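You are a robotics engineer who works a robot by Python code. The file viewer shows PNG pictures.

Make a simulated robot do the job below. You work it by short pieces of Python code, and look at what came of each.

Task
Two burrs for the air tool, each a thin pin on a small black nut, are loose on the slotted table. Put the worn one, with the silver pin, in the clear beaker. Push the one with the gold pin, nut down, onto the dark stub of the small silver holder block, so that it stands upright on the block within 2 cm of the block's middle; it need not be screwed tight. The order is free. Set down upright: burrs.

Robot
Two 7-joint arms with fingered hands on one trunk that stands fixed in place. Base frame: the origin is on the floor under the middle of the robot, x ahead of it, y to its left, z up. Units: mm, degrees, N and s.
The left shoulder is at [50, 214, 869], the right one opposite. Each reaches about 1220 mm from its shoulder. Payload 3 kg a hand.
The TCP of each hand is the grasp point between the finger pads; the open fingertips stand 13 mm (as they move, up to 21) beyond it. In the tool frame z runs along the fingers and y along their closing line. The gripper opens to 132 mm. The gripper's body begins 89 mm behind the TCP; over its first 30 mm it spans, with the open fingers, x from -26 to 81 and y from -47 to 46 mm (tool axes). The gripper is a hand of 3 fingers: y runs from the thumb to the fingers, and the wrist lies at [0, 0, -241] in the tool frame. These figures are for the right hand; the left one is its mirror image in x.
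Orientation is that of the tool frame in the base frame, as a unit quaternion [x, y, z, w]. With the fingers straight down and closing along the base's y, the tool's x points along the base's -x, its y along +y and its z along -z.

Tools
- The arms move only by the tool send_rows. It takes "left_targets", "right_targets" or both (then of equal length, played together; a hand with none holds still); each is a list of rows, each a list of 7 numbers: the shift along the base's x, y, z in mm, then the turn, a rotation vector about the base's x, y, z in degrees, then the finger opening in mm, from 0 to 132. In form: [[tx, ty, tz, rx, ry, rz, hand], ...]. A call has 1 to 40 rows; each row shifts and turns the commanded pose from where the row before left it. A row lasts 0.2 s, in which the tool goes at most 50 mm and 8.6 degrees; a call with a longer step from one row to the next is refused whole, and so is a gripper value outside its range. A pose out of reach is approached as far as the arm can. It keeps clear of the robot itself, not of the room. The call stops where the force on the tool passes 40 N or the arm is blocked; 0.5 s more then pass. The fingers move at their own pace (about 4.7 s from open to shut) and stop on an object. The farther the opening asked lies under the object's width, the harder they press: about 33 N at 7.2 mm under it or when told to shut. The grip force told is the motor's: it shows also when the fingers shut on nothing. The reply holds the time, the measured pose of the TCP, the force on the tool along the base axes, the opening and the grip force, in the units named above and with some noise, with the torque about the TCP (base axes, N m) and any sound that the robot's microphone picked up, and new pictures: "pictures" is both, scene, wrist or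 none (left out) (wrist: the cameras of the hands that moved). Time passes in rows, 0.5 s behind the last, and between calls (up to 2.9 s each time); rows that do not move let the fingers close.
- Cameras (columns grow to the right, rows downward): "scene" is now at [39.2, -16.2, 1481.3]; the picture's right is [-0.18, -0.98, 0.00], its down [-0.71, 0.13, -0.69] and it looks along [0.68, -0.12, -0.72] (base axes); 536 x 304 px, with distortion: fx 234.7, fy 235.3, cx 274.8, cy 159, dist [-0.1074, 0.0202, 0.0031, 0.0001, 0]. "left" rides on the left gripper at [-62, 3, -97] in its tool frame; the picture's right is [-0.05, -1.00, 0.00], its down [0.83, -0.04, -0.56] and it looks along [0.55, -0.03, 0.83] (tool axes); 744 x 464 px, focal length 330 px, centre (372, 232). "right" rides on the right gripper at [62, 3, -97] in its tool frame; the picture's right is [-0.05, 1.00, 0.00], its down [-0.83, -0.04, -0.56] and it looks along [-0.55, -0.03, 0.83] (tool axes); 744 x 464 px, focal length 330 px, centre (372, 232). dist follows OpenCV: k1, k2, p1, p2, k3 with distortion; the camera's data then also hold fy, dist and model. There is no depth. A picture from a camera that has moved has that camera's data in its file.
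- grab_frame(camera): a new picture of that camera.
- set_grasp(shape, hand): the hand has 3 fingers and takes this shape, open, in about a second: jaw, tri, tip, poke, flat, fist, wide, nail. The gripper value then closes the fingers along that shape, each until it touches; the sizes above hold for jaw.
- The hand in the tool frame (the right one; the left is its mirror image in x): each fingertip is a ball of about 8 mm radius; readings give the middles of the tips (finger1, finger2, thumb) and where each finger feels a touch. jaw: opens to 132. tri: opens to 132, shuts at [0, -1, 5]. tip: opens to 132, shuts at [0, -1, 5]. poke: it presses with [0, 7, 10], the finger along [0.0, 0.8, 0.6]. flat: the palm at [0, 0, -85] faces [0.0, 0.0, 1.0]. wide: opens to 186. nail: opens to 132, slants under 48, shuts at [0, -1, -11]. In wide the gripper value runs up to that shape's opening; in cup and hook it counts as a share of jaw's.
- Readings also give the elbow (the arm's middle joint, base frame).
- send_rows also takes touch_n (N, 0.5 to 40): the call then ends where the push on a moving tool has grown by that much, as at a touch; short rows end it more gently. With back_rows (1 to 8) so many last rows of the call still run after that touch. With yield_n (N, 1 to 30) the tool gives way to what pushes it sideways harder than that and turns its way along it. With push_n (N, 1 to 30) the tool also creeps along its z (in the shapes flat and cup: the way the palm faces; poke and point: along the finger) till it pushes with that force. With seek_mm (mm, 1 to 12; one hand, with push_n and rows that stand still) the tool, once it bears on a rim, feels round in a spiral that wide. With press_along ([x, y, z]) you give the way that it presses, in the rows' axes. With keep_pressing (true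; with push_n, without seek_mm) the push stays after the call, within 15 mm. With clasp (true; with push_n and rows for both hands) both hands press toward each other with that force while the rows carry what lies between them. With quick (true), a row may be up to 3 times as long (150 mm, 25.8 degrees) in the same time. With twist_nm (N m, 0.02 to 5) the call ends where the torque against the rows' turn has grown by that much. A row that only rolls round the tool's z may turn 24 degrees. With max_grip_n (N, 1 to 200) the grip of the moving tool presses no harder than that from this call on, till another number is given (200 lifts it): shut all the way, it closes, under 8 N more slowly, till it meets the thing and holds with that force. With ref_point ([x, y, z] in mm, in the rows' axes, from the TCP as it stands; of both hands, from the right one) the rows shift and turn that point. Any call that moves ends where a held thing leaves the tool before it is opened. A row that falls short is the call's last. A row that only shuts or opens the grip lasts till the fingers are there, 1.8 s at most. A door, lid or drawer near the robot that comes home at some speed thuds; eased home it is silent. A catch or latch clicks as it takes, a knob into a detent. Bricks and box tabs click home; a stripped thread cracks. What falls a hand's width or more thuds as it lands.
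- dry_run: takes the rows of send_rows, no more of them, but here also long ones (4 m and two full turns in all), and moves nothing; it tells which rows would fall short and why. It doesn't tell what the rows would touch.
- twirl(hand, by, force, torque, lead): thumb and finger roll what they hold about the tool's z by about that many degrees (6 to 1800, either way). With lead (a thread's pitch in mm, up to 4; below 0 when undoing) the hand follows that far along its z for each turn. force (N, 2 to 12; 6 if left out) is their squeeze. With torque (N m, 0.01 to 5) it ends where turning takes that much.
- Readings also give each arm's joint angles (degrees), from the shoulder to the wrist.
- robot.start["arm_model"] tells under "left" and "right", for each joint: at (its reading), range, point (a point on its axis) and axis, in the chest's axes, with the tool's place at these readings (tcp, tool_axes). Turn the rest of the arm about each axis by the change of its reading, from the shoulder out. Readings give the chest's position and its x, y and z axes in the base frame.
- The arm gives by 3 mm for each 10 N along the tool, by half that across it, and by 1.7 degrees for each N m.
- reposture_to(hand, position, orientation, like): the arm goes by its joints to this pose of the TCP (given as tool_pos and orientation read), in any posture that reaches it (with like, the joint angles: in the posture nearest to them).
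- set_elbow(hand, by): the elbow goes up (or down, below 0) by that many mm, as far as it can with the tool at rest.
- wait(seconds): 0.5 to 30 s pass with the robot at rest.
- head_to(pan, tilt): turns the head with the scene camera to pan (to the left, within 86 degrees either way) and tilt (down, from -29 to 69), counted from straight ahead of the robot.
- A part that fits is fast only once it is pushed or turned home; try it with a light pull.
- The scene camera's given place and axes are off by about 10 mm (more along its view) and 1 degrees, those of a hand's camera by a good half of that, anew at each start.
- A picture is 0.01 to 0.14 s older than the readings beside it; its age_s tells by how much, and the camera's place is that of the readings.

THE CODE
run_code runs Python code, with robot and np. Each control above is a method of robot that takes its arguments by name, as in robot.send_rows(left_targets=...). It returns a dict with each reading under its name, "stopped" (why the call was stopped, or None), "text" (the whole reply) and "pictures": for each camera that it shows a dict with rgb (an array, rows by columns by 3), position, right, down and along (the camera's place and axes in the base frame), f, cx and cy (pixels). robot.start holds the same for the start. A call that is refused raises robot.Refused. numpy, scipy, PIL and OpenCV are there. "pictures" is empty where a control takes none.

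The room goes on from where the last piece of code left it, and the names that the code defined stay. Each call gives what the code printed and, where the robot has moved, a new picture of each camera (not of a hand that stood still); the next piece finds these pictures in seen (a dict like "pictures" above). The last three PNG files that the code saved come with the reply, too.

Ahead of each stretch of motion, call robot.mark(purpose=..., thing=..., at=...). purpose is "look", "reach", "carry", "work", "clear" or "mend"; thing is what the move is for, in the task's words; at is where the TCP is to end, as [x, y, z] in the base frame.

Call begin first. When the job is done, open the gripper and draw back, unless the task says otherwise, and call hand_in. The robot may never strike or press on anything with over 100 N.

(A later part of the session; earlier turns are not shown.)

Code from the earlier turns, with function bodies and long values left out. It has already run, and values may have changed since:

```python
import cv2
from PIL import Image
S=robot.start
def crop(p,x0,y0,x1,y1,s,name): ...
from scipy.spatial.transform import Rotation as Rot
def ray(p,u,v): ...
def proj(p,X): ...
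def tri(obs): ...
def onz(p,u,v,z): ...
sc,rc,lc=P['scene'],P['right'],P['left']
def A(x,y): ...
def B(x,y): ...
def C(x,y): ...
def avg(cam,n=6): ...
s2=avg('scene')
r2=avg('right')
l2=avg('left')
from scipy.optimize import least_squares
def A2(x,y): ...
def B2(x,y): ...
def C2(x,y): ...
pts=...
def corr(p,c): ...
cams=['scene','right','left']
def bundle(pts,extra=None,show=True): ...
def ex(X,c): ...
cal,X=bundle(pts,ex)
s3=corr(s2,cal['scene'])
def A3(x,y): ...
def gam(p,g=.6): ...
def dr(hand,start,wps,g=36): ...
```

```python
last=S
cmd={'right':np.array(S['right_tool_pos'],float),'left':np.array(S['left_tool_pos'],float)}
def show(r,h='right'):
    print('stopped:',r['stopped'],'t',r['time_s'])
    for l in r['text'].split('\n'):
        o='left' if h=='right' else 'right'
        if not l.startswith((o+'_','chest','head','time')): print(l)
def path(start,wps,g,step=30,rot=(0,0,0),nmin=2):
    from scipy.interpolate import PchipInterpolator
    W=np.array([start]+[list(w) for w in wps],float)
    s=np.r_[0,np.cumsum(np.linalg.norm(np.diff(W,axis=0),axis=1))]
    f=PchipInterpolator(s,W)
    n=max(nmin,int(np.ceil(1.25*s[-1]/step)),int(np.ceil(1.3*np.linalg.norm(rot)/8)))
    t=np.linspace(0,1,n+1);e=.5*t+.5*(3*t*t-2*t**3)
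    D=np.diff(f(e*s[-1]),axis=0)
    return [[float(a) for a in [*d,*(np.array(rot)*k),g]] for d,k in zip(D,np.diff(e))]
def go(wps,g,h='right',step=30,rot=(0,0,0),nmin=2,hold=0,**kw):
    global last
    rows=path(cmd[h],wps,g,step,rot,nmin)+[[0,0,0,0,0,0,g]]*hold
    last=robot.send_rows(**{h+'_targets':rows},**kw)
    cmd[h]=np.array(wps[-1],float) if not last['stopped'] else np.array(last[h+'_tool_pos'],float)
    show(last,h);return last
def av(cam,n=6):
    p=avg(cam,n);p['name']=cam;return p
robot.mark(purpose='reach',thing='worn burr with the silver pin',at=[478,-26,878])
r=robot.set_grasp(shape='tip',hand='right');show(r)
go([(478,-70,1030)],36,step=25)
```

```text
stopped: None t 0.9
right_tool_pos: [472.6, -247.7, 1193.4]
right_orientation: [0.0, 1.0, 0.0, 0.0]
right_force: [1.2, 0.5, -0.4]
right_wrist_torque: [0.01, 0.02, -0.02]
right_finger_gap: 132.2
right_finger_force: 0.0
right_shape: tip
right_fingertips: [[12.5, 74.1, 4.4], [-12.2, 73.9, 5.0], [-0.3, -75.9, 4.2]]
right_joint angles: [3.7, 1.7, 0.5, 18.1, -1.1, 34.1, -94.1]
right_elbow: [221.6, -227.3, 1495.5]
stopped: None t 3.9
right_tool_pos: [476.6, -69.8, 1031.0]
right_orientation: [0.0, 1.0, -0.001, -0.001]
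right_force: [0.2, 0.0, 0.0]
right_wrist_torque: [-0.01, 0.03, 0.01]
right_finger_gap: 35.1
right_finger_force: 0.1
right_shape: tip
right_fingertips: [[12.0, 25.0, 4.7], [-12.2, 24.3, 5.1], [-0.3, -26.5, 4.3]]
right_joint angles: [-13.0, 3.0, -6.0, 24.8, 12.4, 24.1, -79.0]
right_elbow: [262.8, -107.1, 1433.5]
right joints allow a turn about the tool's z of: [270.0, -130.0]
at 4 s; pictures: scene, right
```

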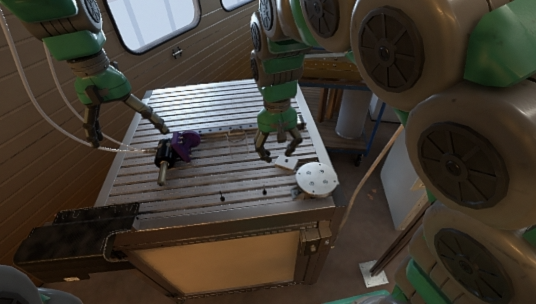

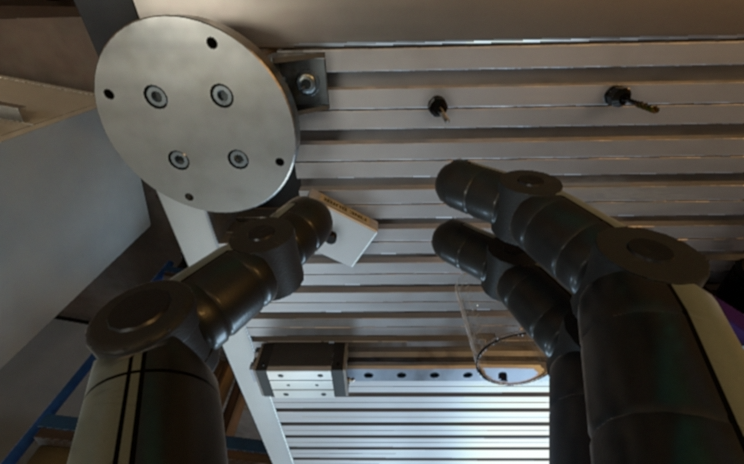

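```python
r4=av('right');s4=av('scene');l4=av('left')
crop(gam(r4,.7),0,0,744,464,2,'a.png')
crop(gam(r4,.6),410,70,680,140,6,'b.png')
crop(gam(r4,.7),430,260,580,400,8,'c.png')
print(r4['position'],r4['along'])
```

```text
[ 414.8  -67.  1129.2] [ 0.5531 -0.0297 -0.8326]
at 4 s; pictures: a.png, b.png, c.png
```

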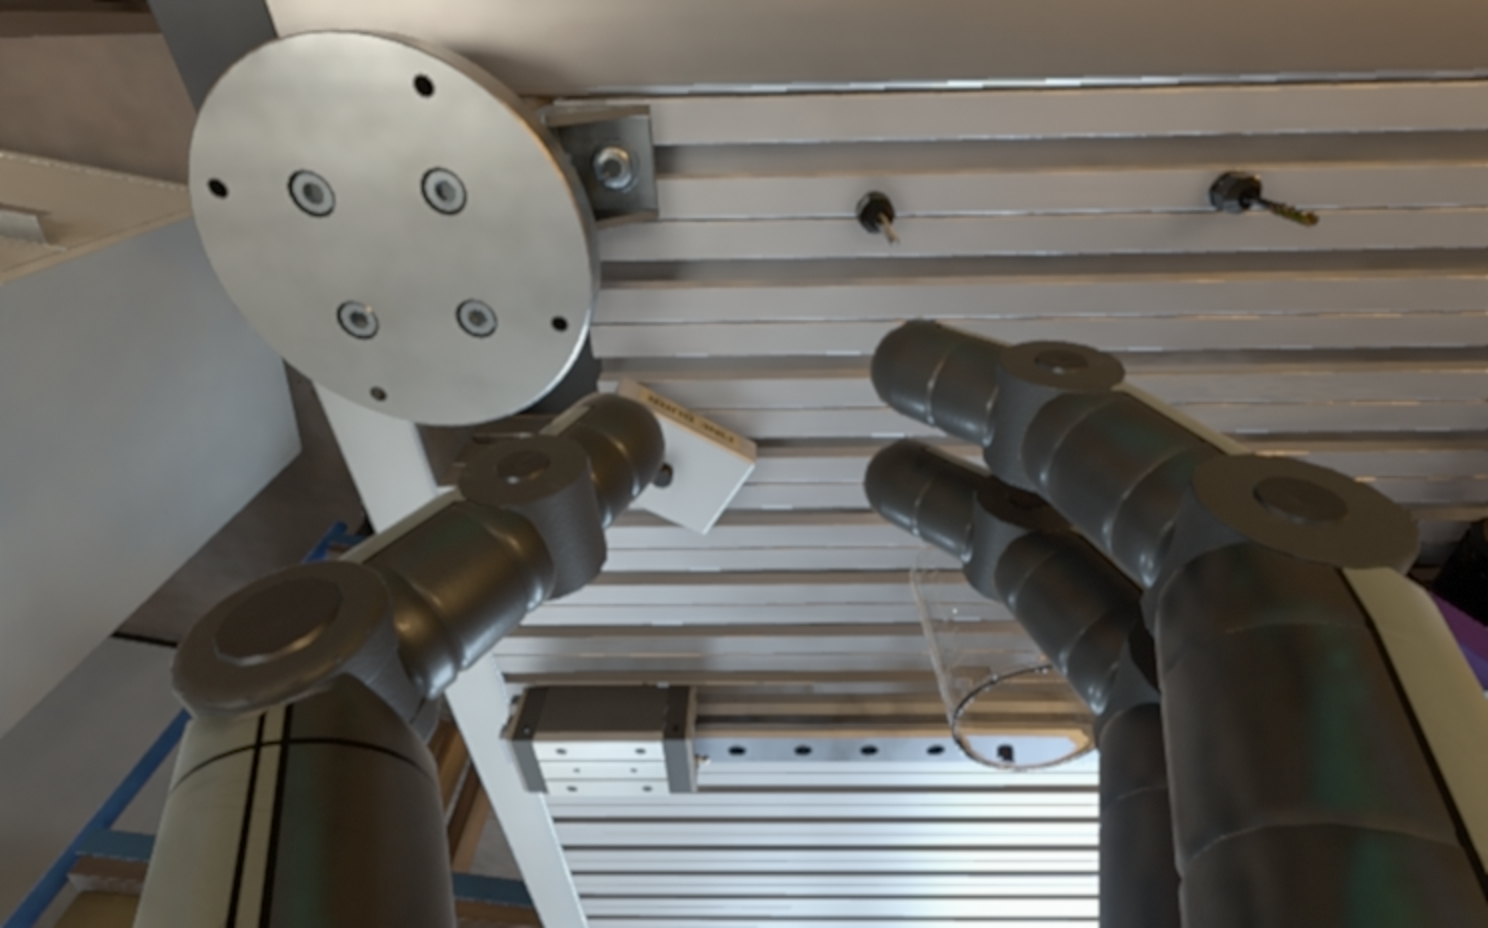

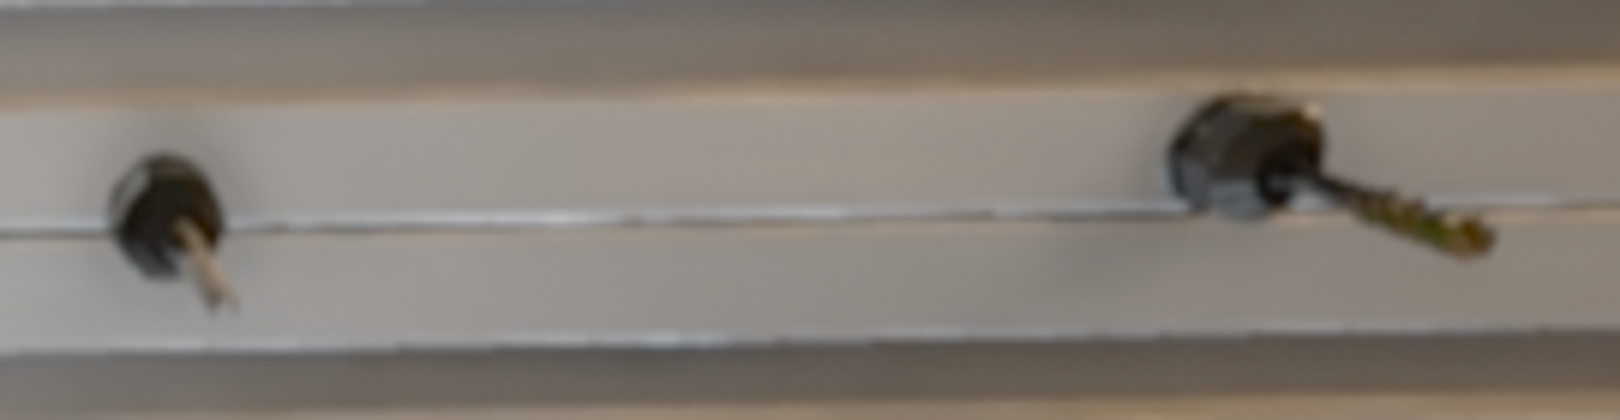

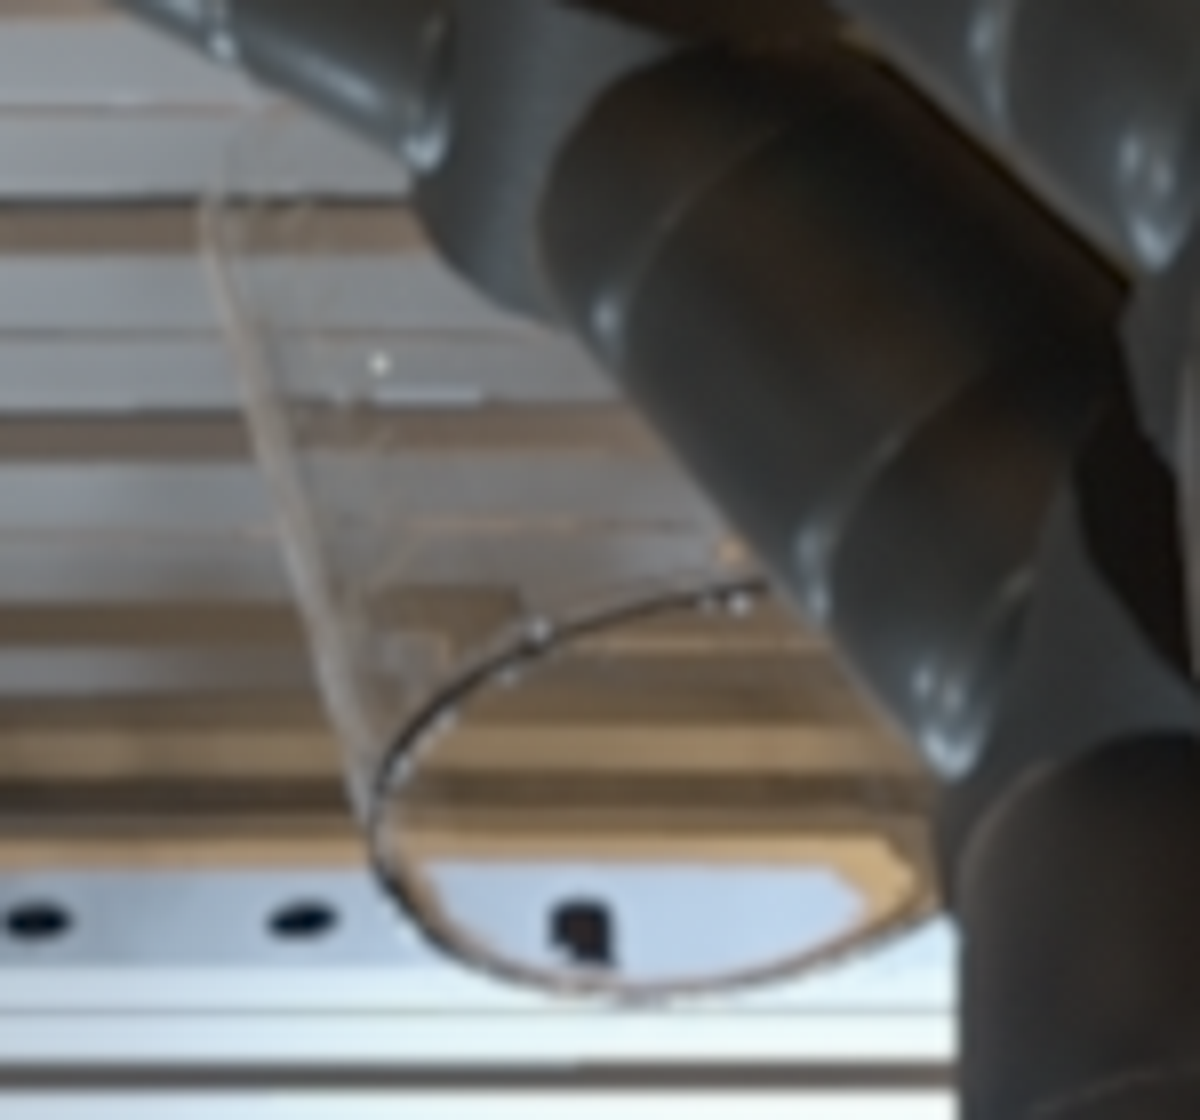

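```python
crop(gam(s4,.7),215,95,325,185,11,'a.png')
crop(gam(r4,.6),290,175,400,275,10,'b.png')
```

```text
at 4 s; pictures: a.png, b.png
```

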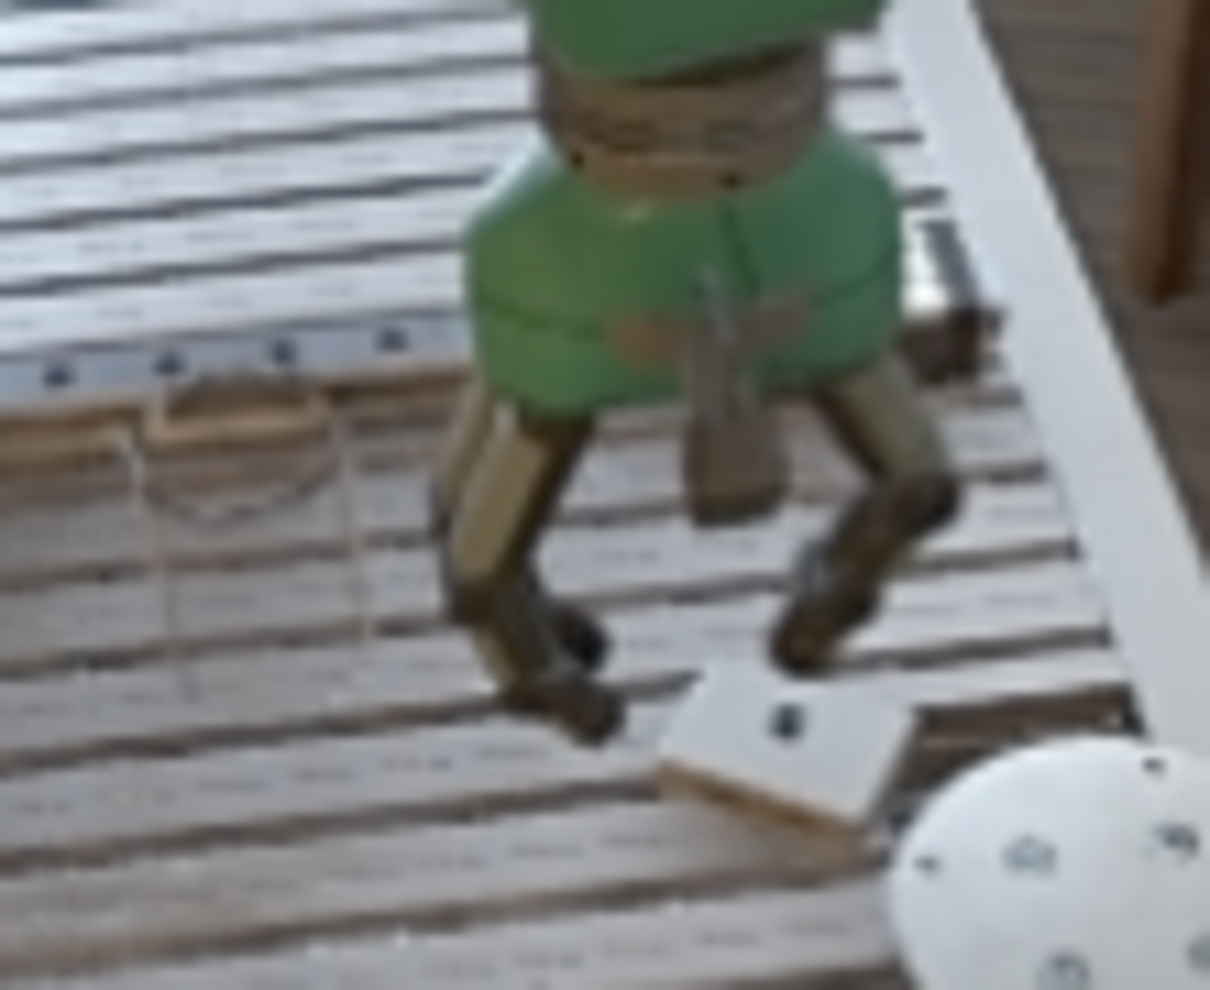

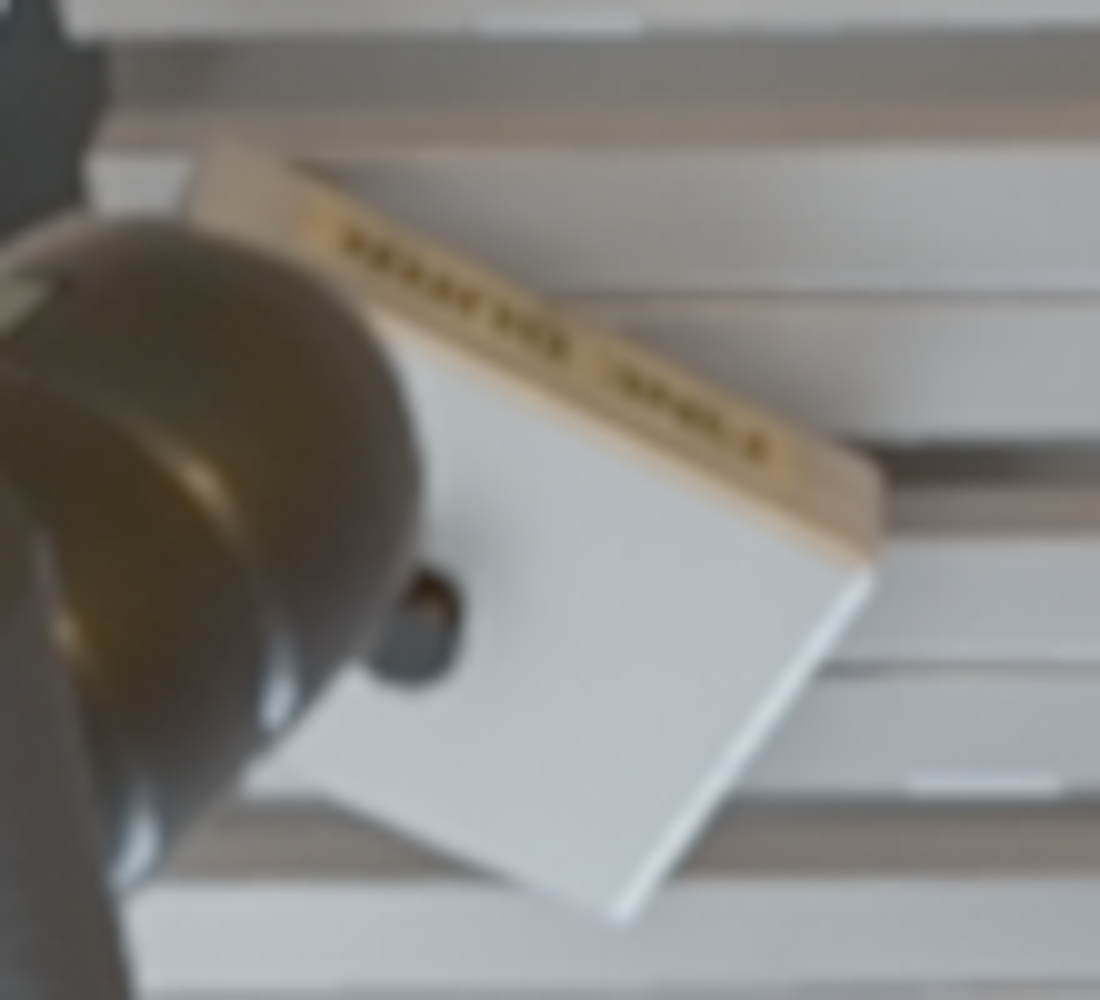

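```python
from scipy.ndimage import map_coordinates,gaussian_filter
def av(cam,n=6):
    fs=[robot.grab_frame(camera=cam) for i in range(n)]
    ps=[f['pictures'][cam] for f in fs]
    p=dict(ps[-1]);p['rgb']=np.mean([np.asarray(q['rgb'],float) for q in ps],0)
    for k in ['position','right','down','along']: p[k]=np.mean([q[k] for q in ps],0)
    p['name']=cam;p['raw']={k:v for k,v in fs[-1].items() if k!='pictures'}
    return p
f=robot.grab_frame(camera='right');print(f.keys(),f['text'][:500])
Rt=Rot.from_quat(S['right_orientation']).as_matrix()
print(Rt.T@(rc['position']-S['right_tool_pos']),[Rt.T@rc[k] for k in ['right','down','along']])
Rt=Rot.from_quat(last['right_orientation']).as_matrix()
print(Rt.T@(r4['position']-last['right_tool_pos']),[Rt.T@r4[k] for k in ['right','down','along']])
al=np.array([-.5548,-.0287,.8315]);ri=np.array([-.0515,.9987,0]);al/=np.linalg.norm(al);ri-=al*(ri@al);ri/=np.linalg.norm(ri)
TC=dict(position=np.array([62.3,3.3,-97.5]),right=ri,down=np.cross(al,ri),along=al,f=329.6,cx=372.,cy=232.)
def sil(p,c,r,n=60):
    d=np.array(c)-p['position'];L=np.linalg.norm(d);d/=L
    a=p['right']-d*(d@p['right']);a/=np.linalg.norm(a);b=np.cross(d,a)
    rr=r*L/np.sqrt(L*L-r*r)
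    return np.array([proj(p,np.array(c)+rr*(np.cos(t)*a+np.sin(t)*b)) for t in np.linspace(0,2*np.pi,n,endpoint=False)])
def over(p,box,s,name,sets,g=.6):
    x0,y0,x1,y1=box
    im=np.array(Image.fromarray(np.asarray(gam(p,g)['rgb']).astype(np.uint8)).crop(box).resize(((x1-x0)*s,(y1-y0)*s),Image.BICUBIC))
    for i,q in enumerate(sets):
        for u,v in q: cv2.circle(im,(int((u+.5-x0)*s),int((v+.5-y0)*s)),2,[(255,0,0),(0,255,0),(0,128,255),(255,255,0)][i%4],-1)
    Image.fromarray(im).save(name)
tips4=np.array(last['right_fingertips']);tips2=np.array(S['right_fingertips'])
over(r4,(250,140,520,290),5,'a.png',[sil(TC,t,8) for t in tips4])
over(r2,(110,130,680,290),3,'b.png',[sil(TC,t,8) for t in tips2])
def onx(p,u,v,x):
    o,d=ray(p,u,v);return (o+d*(x-o[0])/d[0]).round(1)
print([onx(TC,u/2,v/2,x) for u,v,x in [(520,466,9.5),(275,625,11),(1060,362,21.5),(1300,498,23)]])
print([onx(TC,u/2,v/2,x) for u,v,x in [(273,481,9.5),(212,642,11),(1315,370,21.5),(1442,526,23)]])
```

```text
dict_keys(['stopped', 'text', 'taken', 'pictures']) taken
[ 62.6   3.7 -97.7] [array([-5.150e-02,  9.987e-01,  1.000e-04]), array([-0.8302, -0.0427, -0.5559]), array([-0.5551, -0.0287,  0.8313])]
[ 61.99628161   2.60371839 -98.08160744] [array([-5.12009004e-02,  9.98600900e-01, -5.99601801e-04]), array([-0.83049062, -0.04290938, -0.55547738]), array([-0.55476415, -0.02803585,  0.83154987])]
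[array([  9.5, -32.7, -16.3]), array([ 11., -50., -48.]), array([ 21.5,  44.6, -14.5]), array([ 23. ,  53. , -48.3])]
[array([  9.5, -69.5, -17.5]), array([ 11. , -55.6, -50.1]), array([ 21.5,  74.8, -20.3]), array([ 23. ,  61.9, -52.9])]
at 4 s; pictures: a.png, b.png
```

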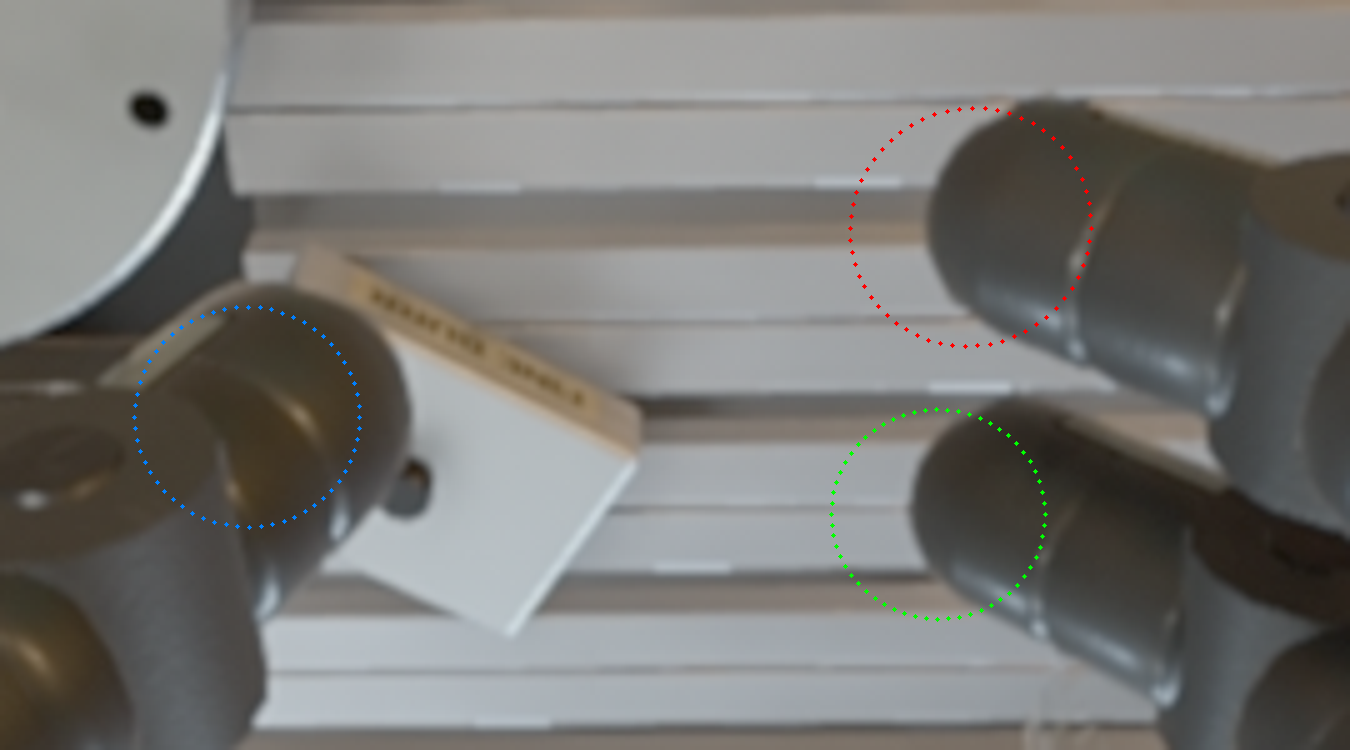

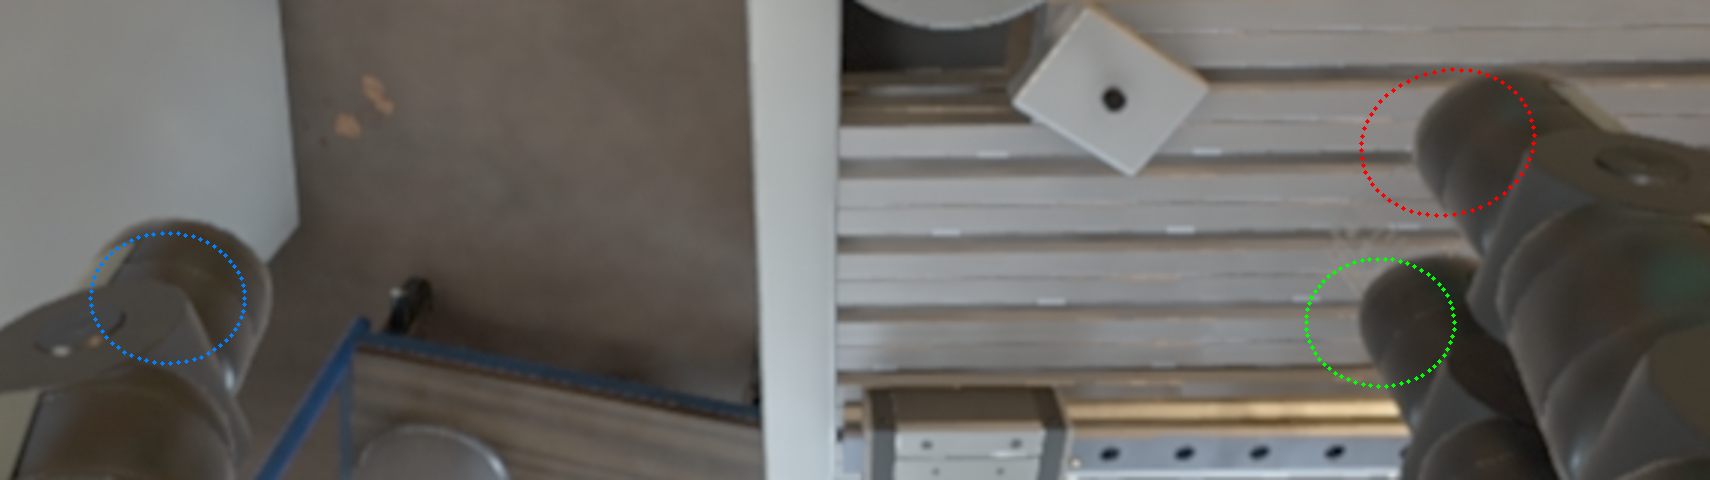

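```python
def edgepts(p,cam,c,r,a0,a1,w=5):
    g=gaussian_filter(np.asarray(p['rgb'],float).mean(2),.6)
    Q=sil(cam,c,r,72);cc=proj(cam,c);out=[]
    for a in range(a0,a1+1,10):
        q=Q[(a//5)%72];n=(q-cc)/np.linalg.norm(q-cc);t=np.arange(-w,w,.1)
        pr=map_coordinates(g,[q[1]+t*n[1],q[0]+t*n[0]],order=3)
        d=np.gradient(np.sqrt(np.maximum(pr,0)));k=np.argmax(d>.6*d.max())
        while k+1<len(d) and d[k+1]>d[k]:k+=1
        out.append(q+t[k]*n)
    return np.array(out)
T0=corr(TC,np.array([-4.3,.7,0,0,0,0]))
E=[]
for p,t,i,a0,a1 in [(r4,tips4,0,130,240),(r4,tips4,1,140,240),(r4,tips4,2,270,380),(r2,tips2,0,160,250),(r2,tips2,1,160,250),(r2,tips2,2,260,370)]:
    E.append((p,t[i],i,edgepts(p,T0,t[i],[7.7,7.7,8.8][i],a0,a1)))
def tipres(c):
    T=corr(TC,c);ds=[]
    for p,t,i,e in E:
        ds.append(np.array([np.linalg.norm(np.cross(t-ray(T,*q)[0],ray(T,*q)[1])) for q in e]))
    rf=np.mean([d.mean() for d,e in zip(ds,E) if e[2]<2]);rt=np.mean([d.mean() for d,e in zip(ds,E) if e[2]==2])
    return np.concatenate([d-(rf if e[2]<2 else rt) for d,e in zip(ds,E)]),rf,rt
s=least_squares(lambda c:np.r_[tipres(c)[0]/.4,c/[4,4,6,.5,.5,.5]],np.zeros(6),loss='soft_l1')
rr,rf,rt=tipres(s.x);print(s.x.round(2),rf,rt,rr.std())
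T1=corr(TC,s.x)
over(r4,(250,140,520,290),5,'a.png',[np.vstack([sil(T1,t,r) for t,r in zip(tips4,[rf,rf,rt])]),np.vstack([e[3] for e in E[:3]])])
def D(x,y):return (r4,x/2-.5,y/2-.5)
def D2(x,y):return (r4,410+x/6-.5,70+y/6-.5)
def D3(x,y):return (r4,290+x/10-.5,175+y/10-.5)
for k,o in dict(d1=D(424,86),d2=D(559,324),d3=D(378,394),d4=D(218,188),e1=D(444,190),e2=D(476,318),e3=D(358,320),e4=D(312,192),r1=D(737,751),r2=D(803,751),r3=D(869,750.5),r4=D(936,750),gn=D2(1247,155),gt=D2(1470,237),sn=D2(166,216),st=D2(219,294),b1=D3(876,570),b2=D3(622,926),k1=D(650,106)).items(): pts[k].append(o)
def ex2(X,c): return ex(X,c)+list(tipres(c['right'])[0][::3]/.4)
cal,X=bundle(pts,ex2)
s3=corr(s2,cal['scene']);R4=corr(r4,cal['right'])
rim=[(R4,430+x/8-.5,260+y/8-.5) for x,y in [(750,588),(640,607),(540,645),(450,700),(395,765),(376,830),(400,900),(480,965),(580,990),(680,994),(800,970),(900,928)]]
rimS=[A3(*q) for q in [(250,430),(620,390),(440,540),(430,280),(330,530),(550,495)]]
def oz(p,u,v,z):
    o,d=ray(p,u,v);return o+d*(z-o[2])/d[2]
s=least_squares(lambda x:[(np.linalg.norm(oz(*o,x[2])[:2]-x[:2])-x[3])*(1 if o[0] is R4 else .4) for o in rim+rimS],[669,37,950,32]);print('rim',s.x.round(1),s.fun.round(1))
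```

```text
[-1.2   0.14  0.11 -0.16 -1.07  0.21] 6.067767203240275 8.486459476988475 0.4291130211228732
cost 27.648391221301658 216
scene [-23.84  -2.07   9.75  -0.8   -0.69   0.63] [5.96 3.2  3.1  0.26 0.43 0.27]
right [-3.22  0.45  0.42 -0.02 -0.48 -0.04] [0.71 0.44 0.7  0.21 0.14 0.15]
left [-1.65  1.39 -4.96 -0.91  0.24  0.11] [2.81 3.4  4.37 0.5  0.37 0.29]
gn [475.5 103.7 870.9] [0.7 1.1 1.7]
gt [475.5 103.6 911.4] [0.7 1.1 1.7]
sn [475.8 -27.  870.7] [0.8 0.8 1.6]
st [475.8 -27.3 910.7] [0.8 0.8 1.4]
stub [ 580.1 -119.3  885.8] [1.9 1.3 3.4]
b1 [579.9 -77.  880.3] [1.2 0.8 1.5]
b2 [ 620.4 -103.8  880.1] [1.4 0.9 1.5]
b3 [ 581.9 -160.5  880.2] [1.4 1.  1.6]
b4 [ 540.9 -132.6  880.2] [1.2 1.  1.6]
d1 [ 424.1 -165.5  910. ] [1.  0.9 0.9]
d2 [ 498.2 -142.1  910. ] [0.9 0.8 0.9]
d3 [ 521.9 -215.7  910. ] [1.2 0.9 0.9]
d4 [ 448.2 -239.8  910. ] [1.1 0.9 0.9]
e1 [ 452.7 -168.9  910. ] [0.9 0.8 0.9]
e2 [ 494.6 -170.6  910. ] [1.  0.8 0.9]
e3 [ 493.2 -212.4  910. ] [1.1 0.9 0.9]
e4 [ 451.1 -210.8  910. ] [1.1 0.9 0.9]
r1 [779.7 -97.5 892.7] [1.7 1.2 1.6]
r2 [781.1 -57.6 892.7] [1.7 1.2 1.6]
r3 [782.8 -17.7 892.7] [1.7 1.2 1.6]
r4 [784.1  22.1 892.6] [1.7 1.3 1.6]
t1 [1199.2 -261.2  866.9] [9.3 2.6 4.1]
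t2 [1125.5 -258.7  866.9] [8.2 2.3 4.1]
t3 [1121.8 -296.9  866.9] [8.3 2.4 4.1]
t4 [ 466.6 -271.1  867. ] [1.6 1.1 4. ]
k1 [ 437.  -107.7  866.6] [1.  0.9 1.7]
rim [658.8  34.9 961.   33.6] [ 0.  -0.  -0.1  0.3  0.2  0.1 -0.3  0.2  0.2  0.6  0.1 -0.4 -0.7 -1.3
  0.6 -0.9  0.6 -0.5]
at 4 s; pictures: a.png
```

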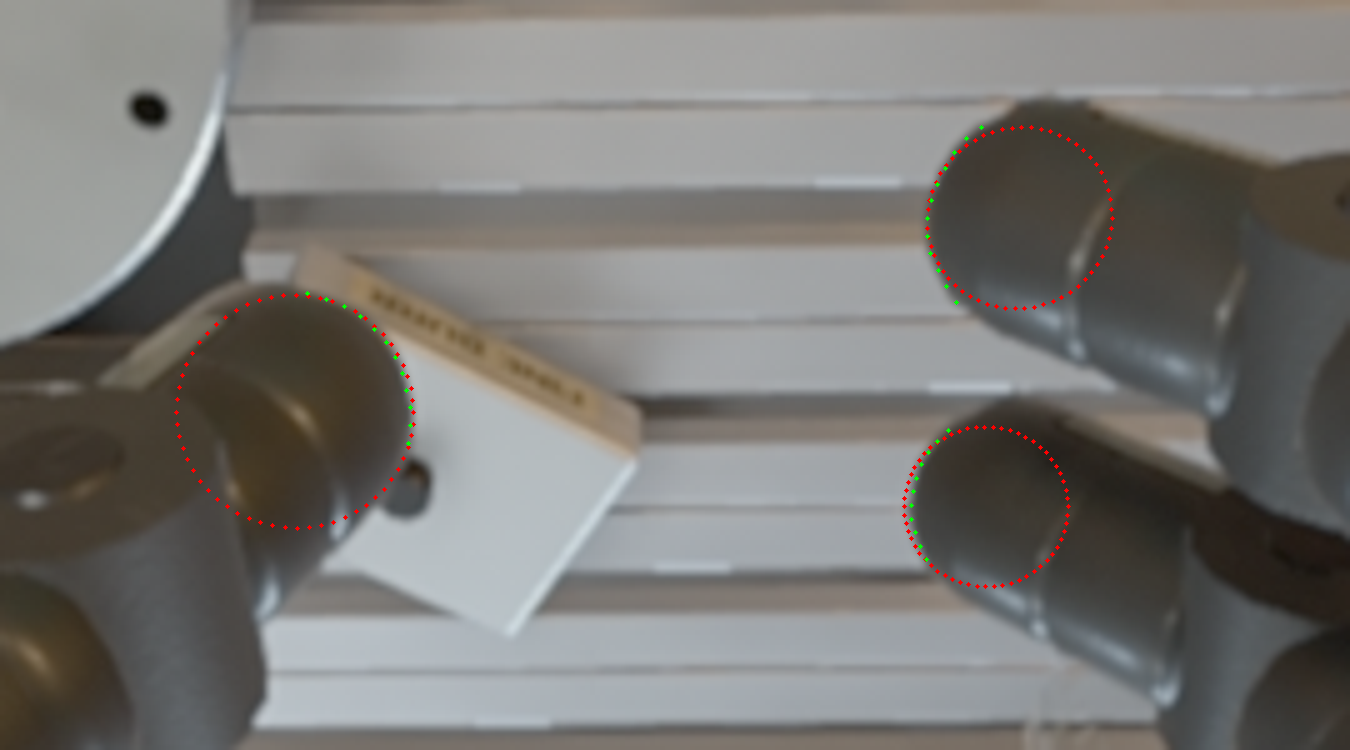

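```python
robot.mark(purpose='reach',thing='worn burr with the silver pin',at=[482,-27,912])
go([(481.5,-34,975),(482.5,-27,935)],16,step=20)
r5=av('right');l5=av('left')
crop(gam(r5,.6),270,100,520,300,5,'a.png')
crop(gam(l5,.7),560,20,744,180,6,'b.png')
```

```text
stopped: None t 5.8
right_tool_pos: [482.5, -29.0, 936.2]
right_orientation: [0.0, 1.0, 0.0, -0.001]
right_force: [-0.4, -0.6, 0.3]
right_wrist_torque: [0.02, 0.0, 0.0]
right_finger_gap: 14.5
right_finger_force: 0.1
right_shape: tip
right_fingertips: [[11.3, 16.2, 6.0], [-12.5, 15.8, 5.4], [0.0, -17.1, 3.8]]
right_joint angles: [-18.1, 5.4, -7.2, 27.0, 16.6, 18.8, -77.1]
right_elbow: [298.7, -69.6, 1388.0]
right joints allow a turn about the tool's z of: [270.0, -130.0]
at 6 s; pictures: scene, right, a.png, b.png
```

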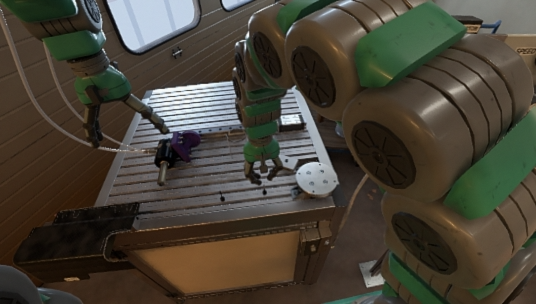

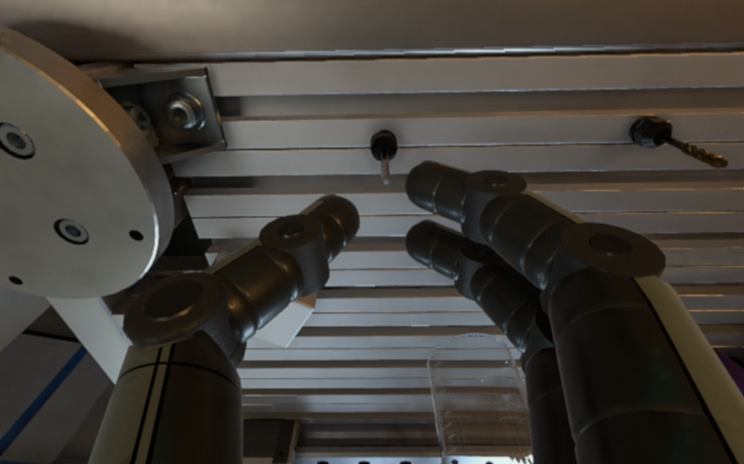

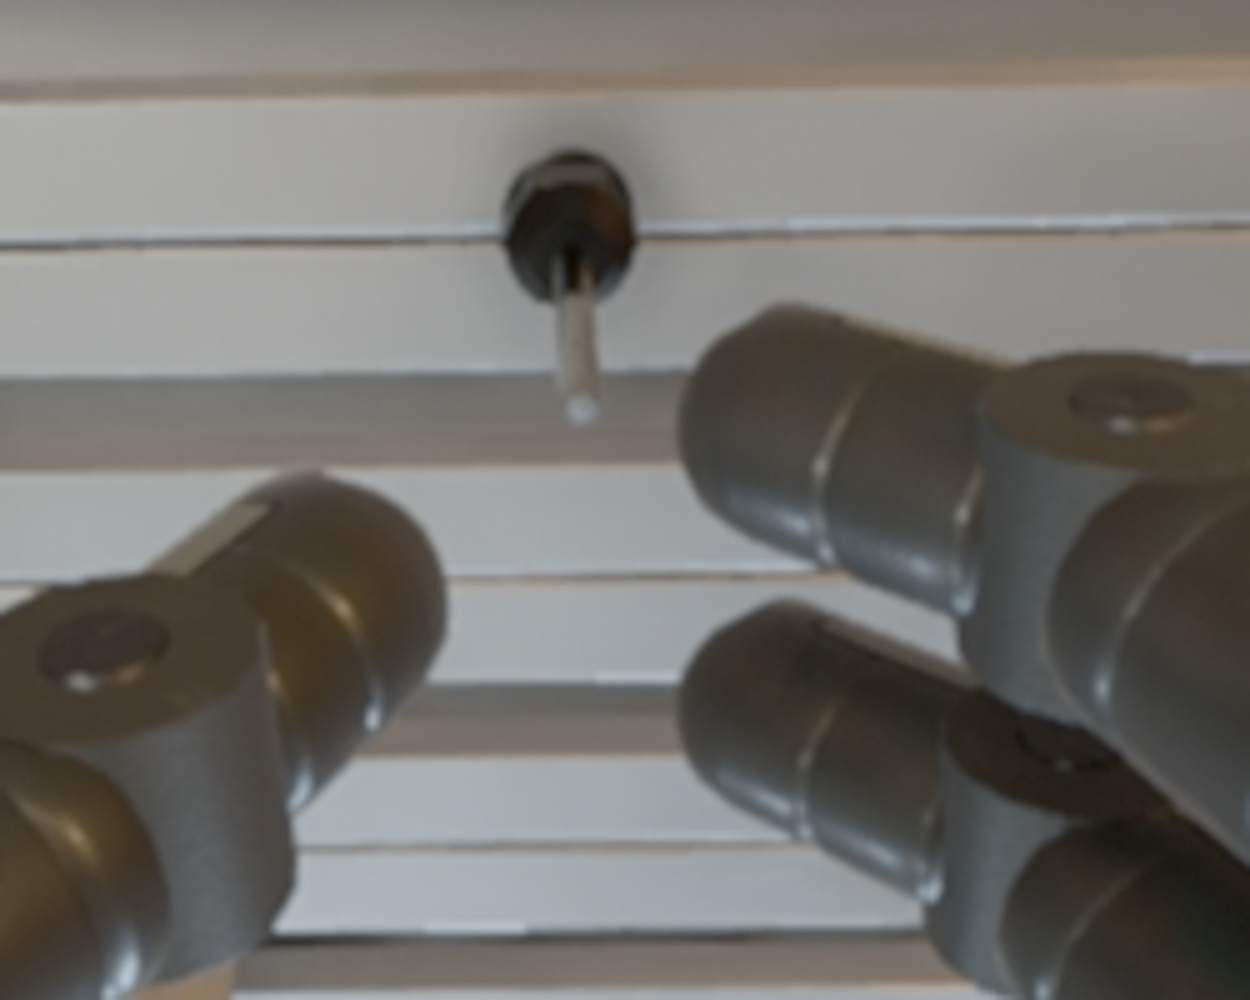

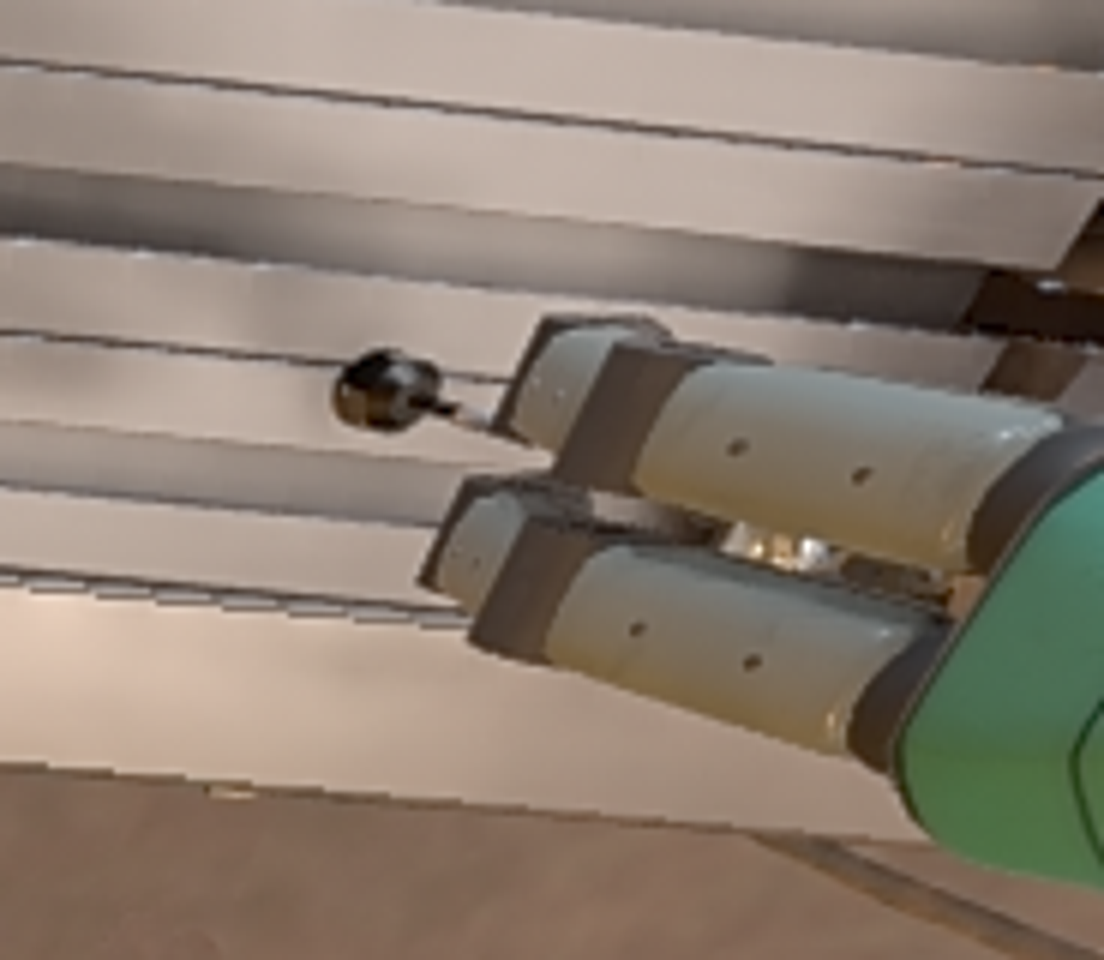

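```python
crop(gam(r5,.7),0,0,744,464,2,'a.png')
crop(gam(r5,.55),615,100,744,185,10,'b.png')
crop(gam(r5,.5),355,115,415,200,12,'c.png')
```

```text
at 6 s; pictures: a.png, b.png, c.png
```

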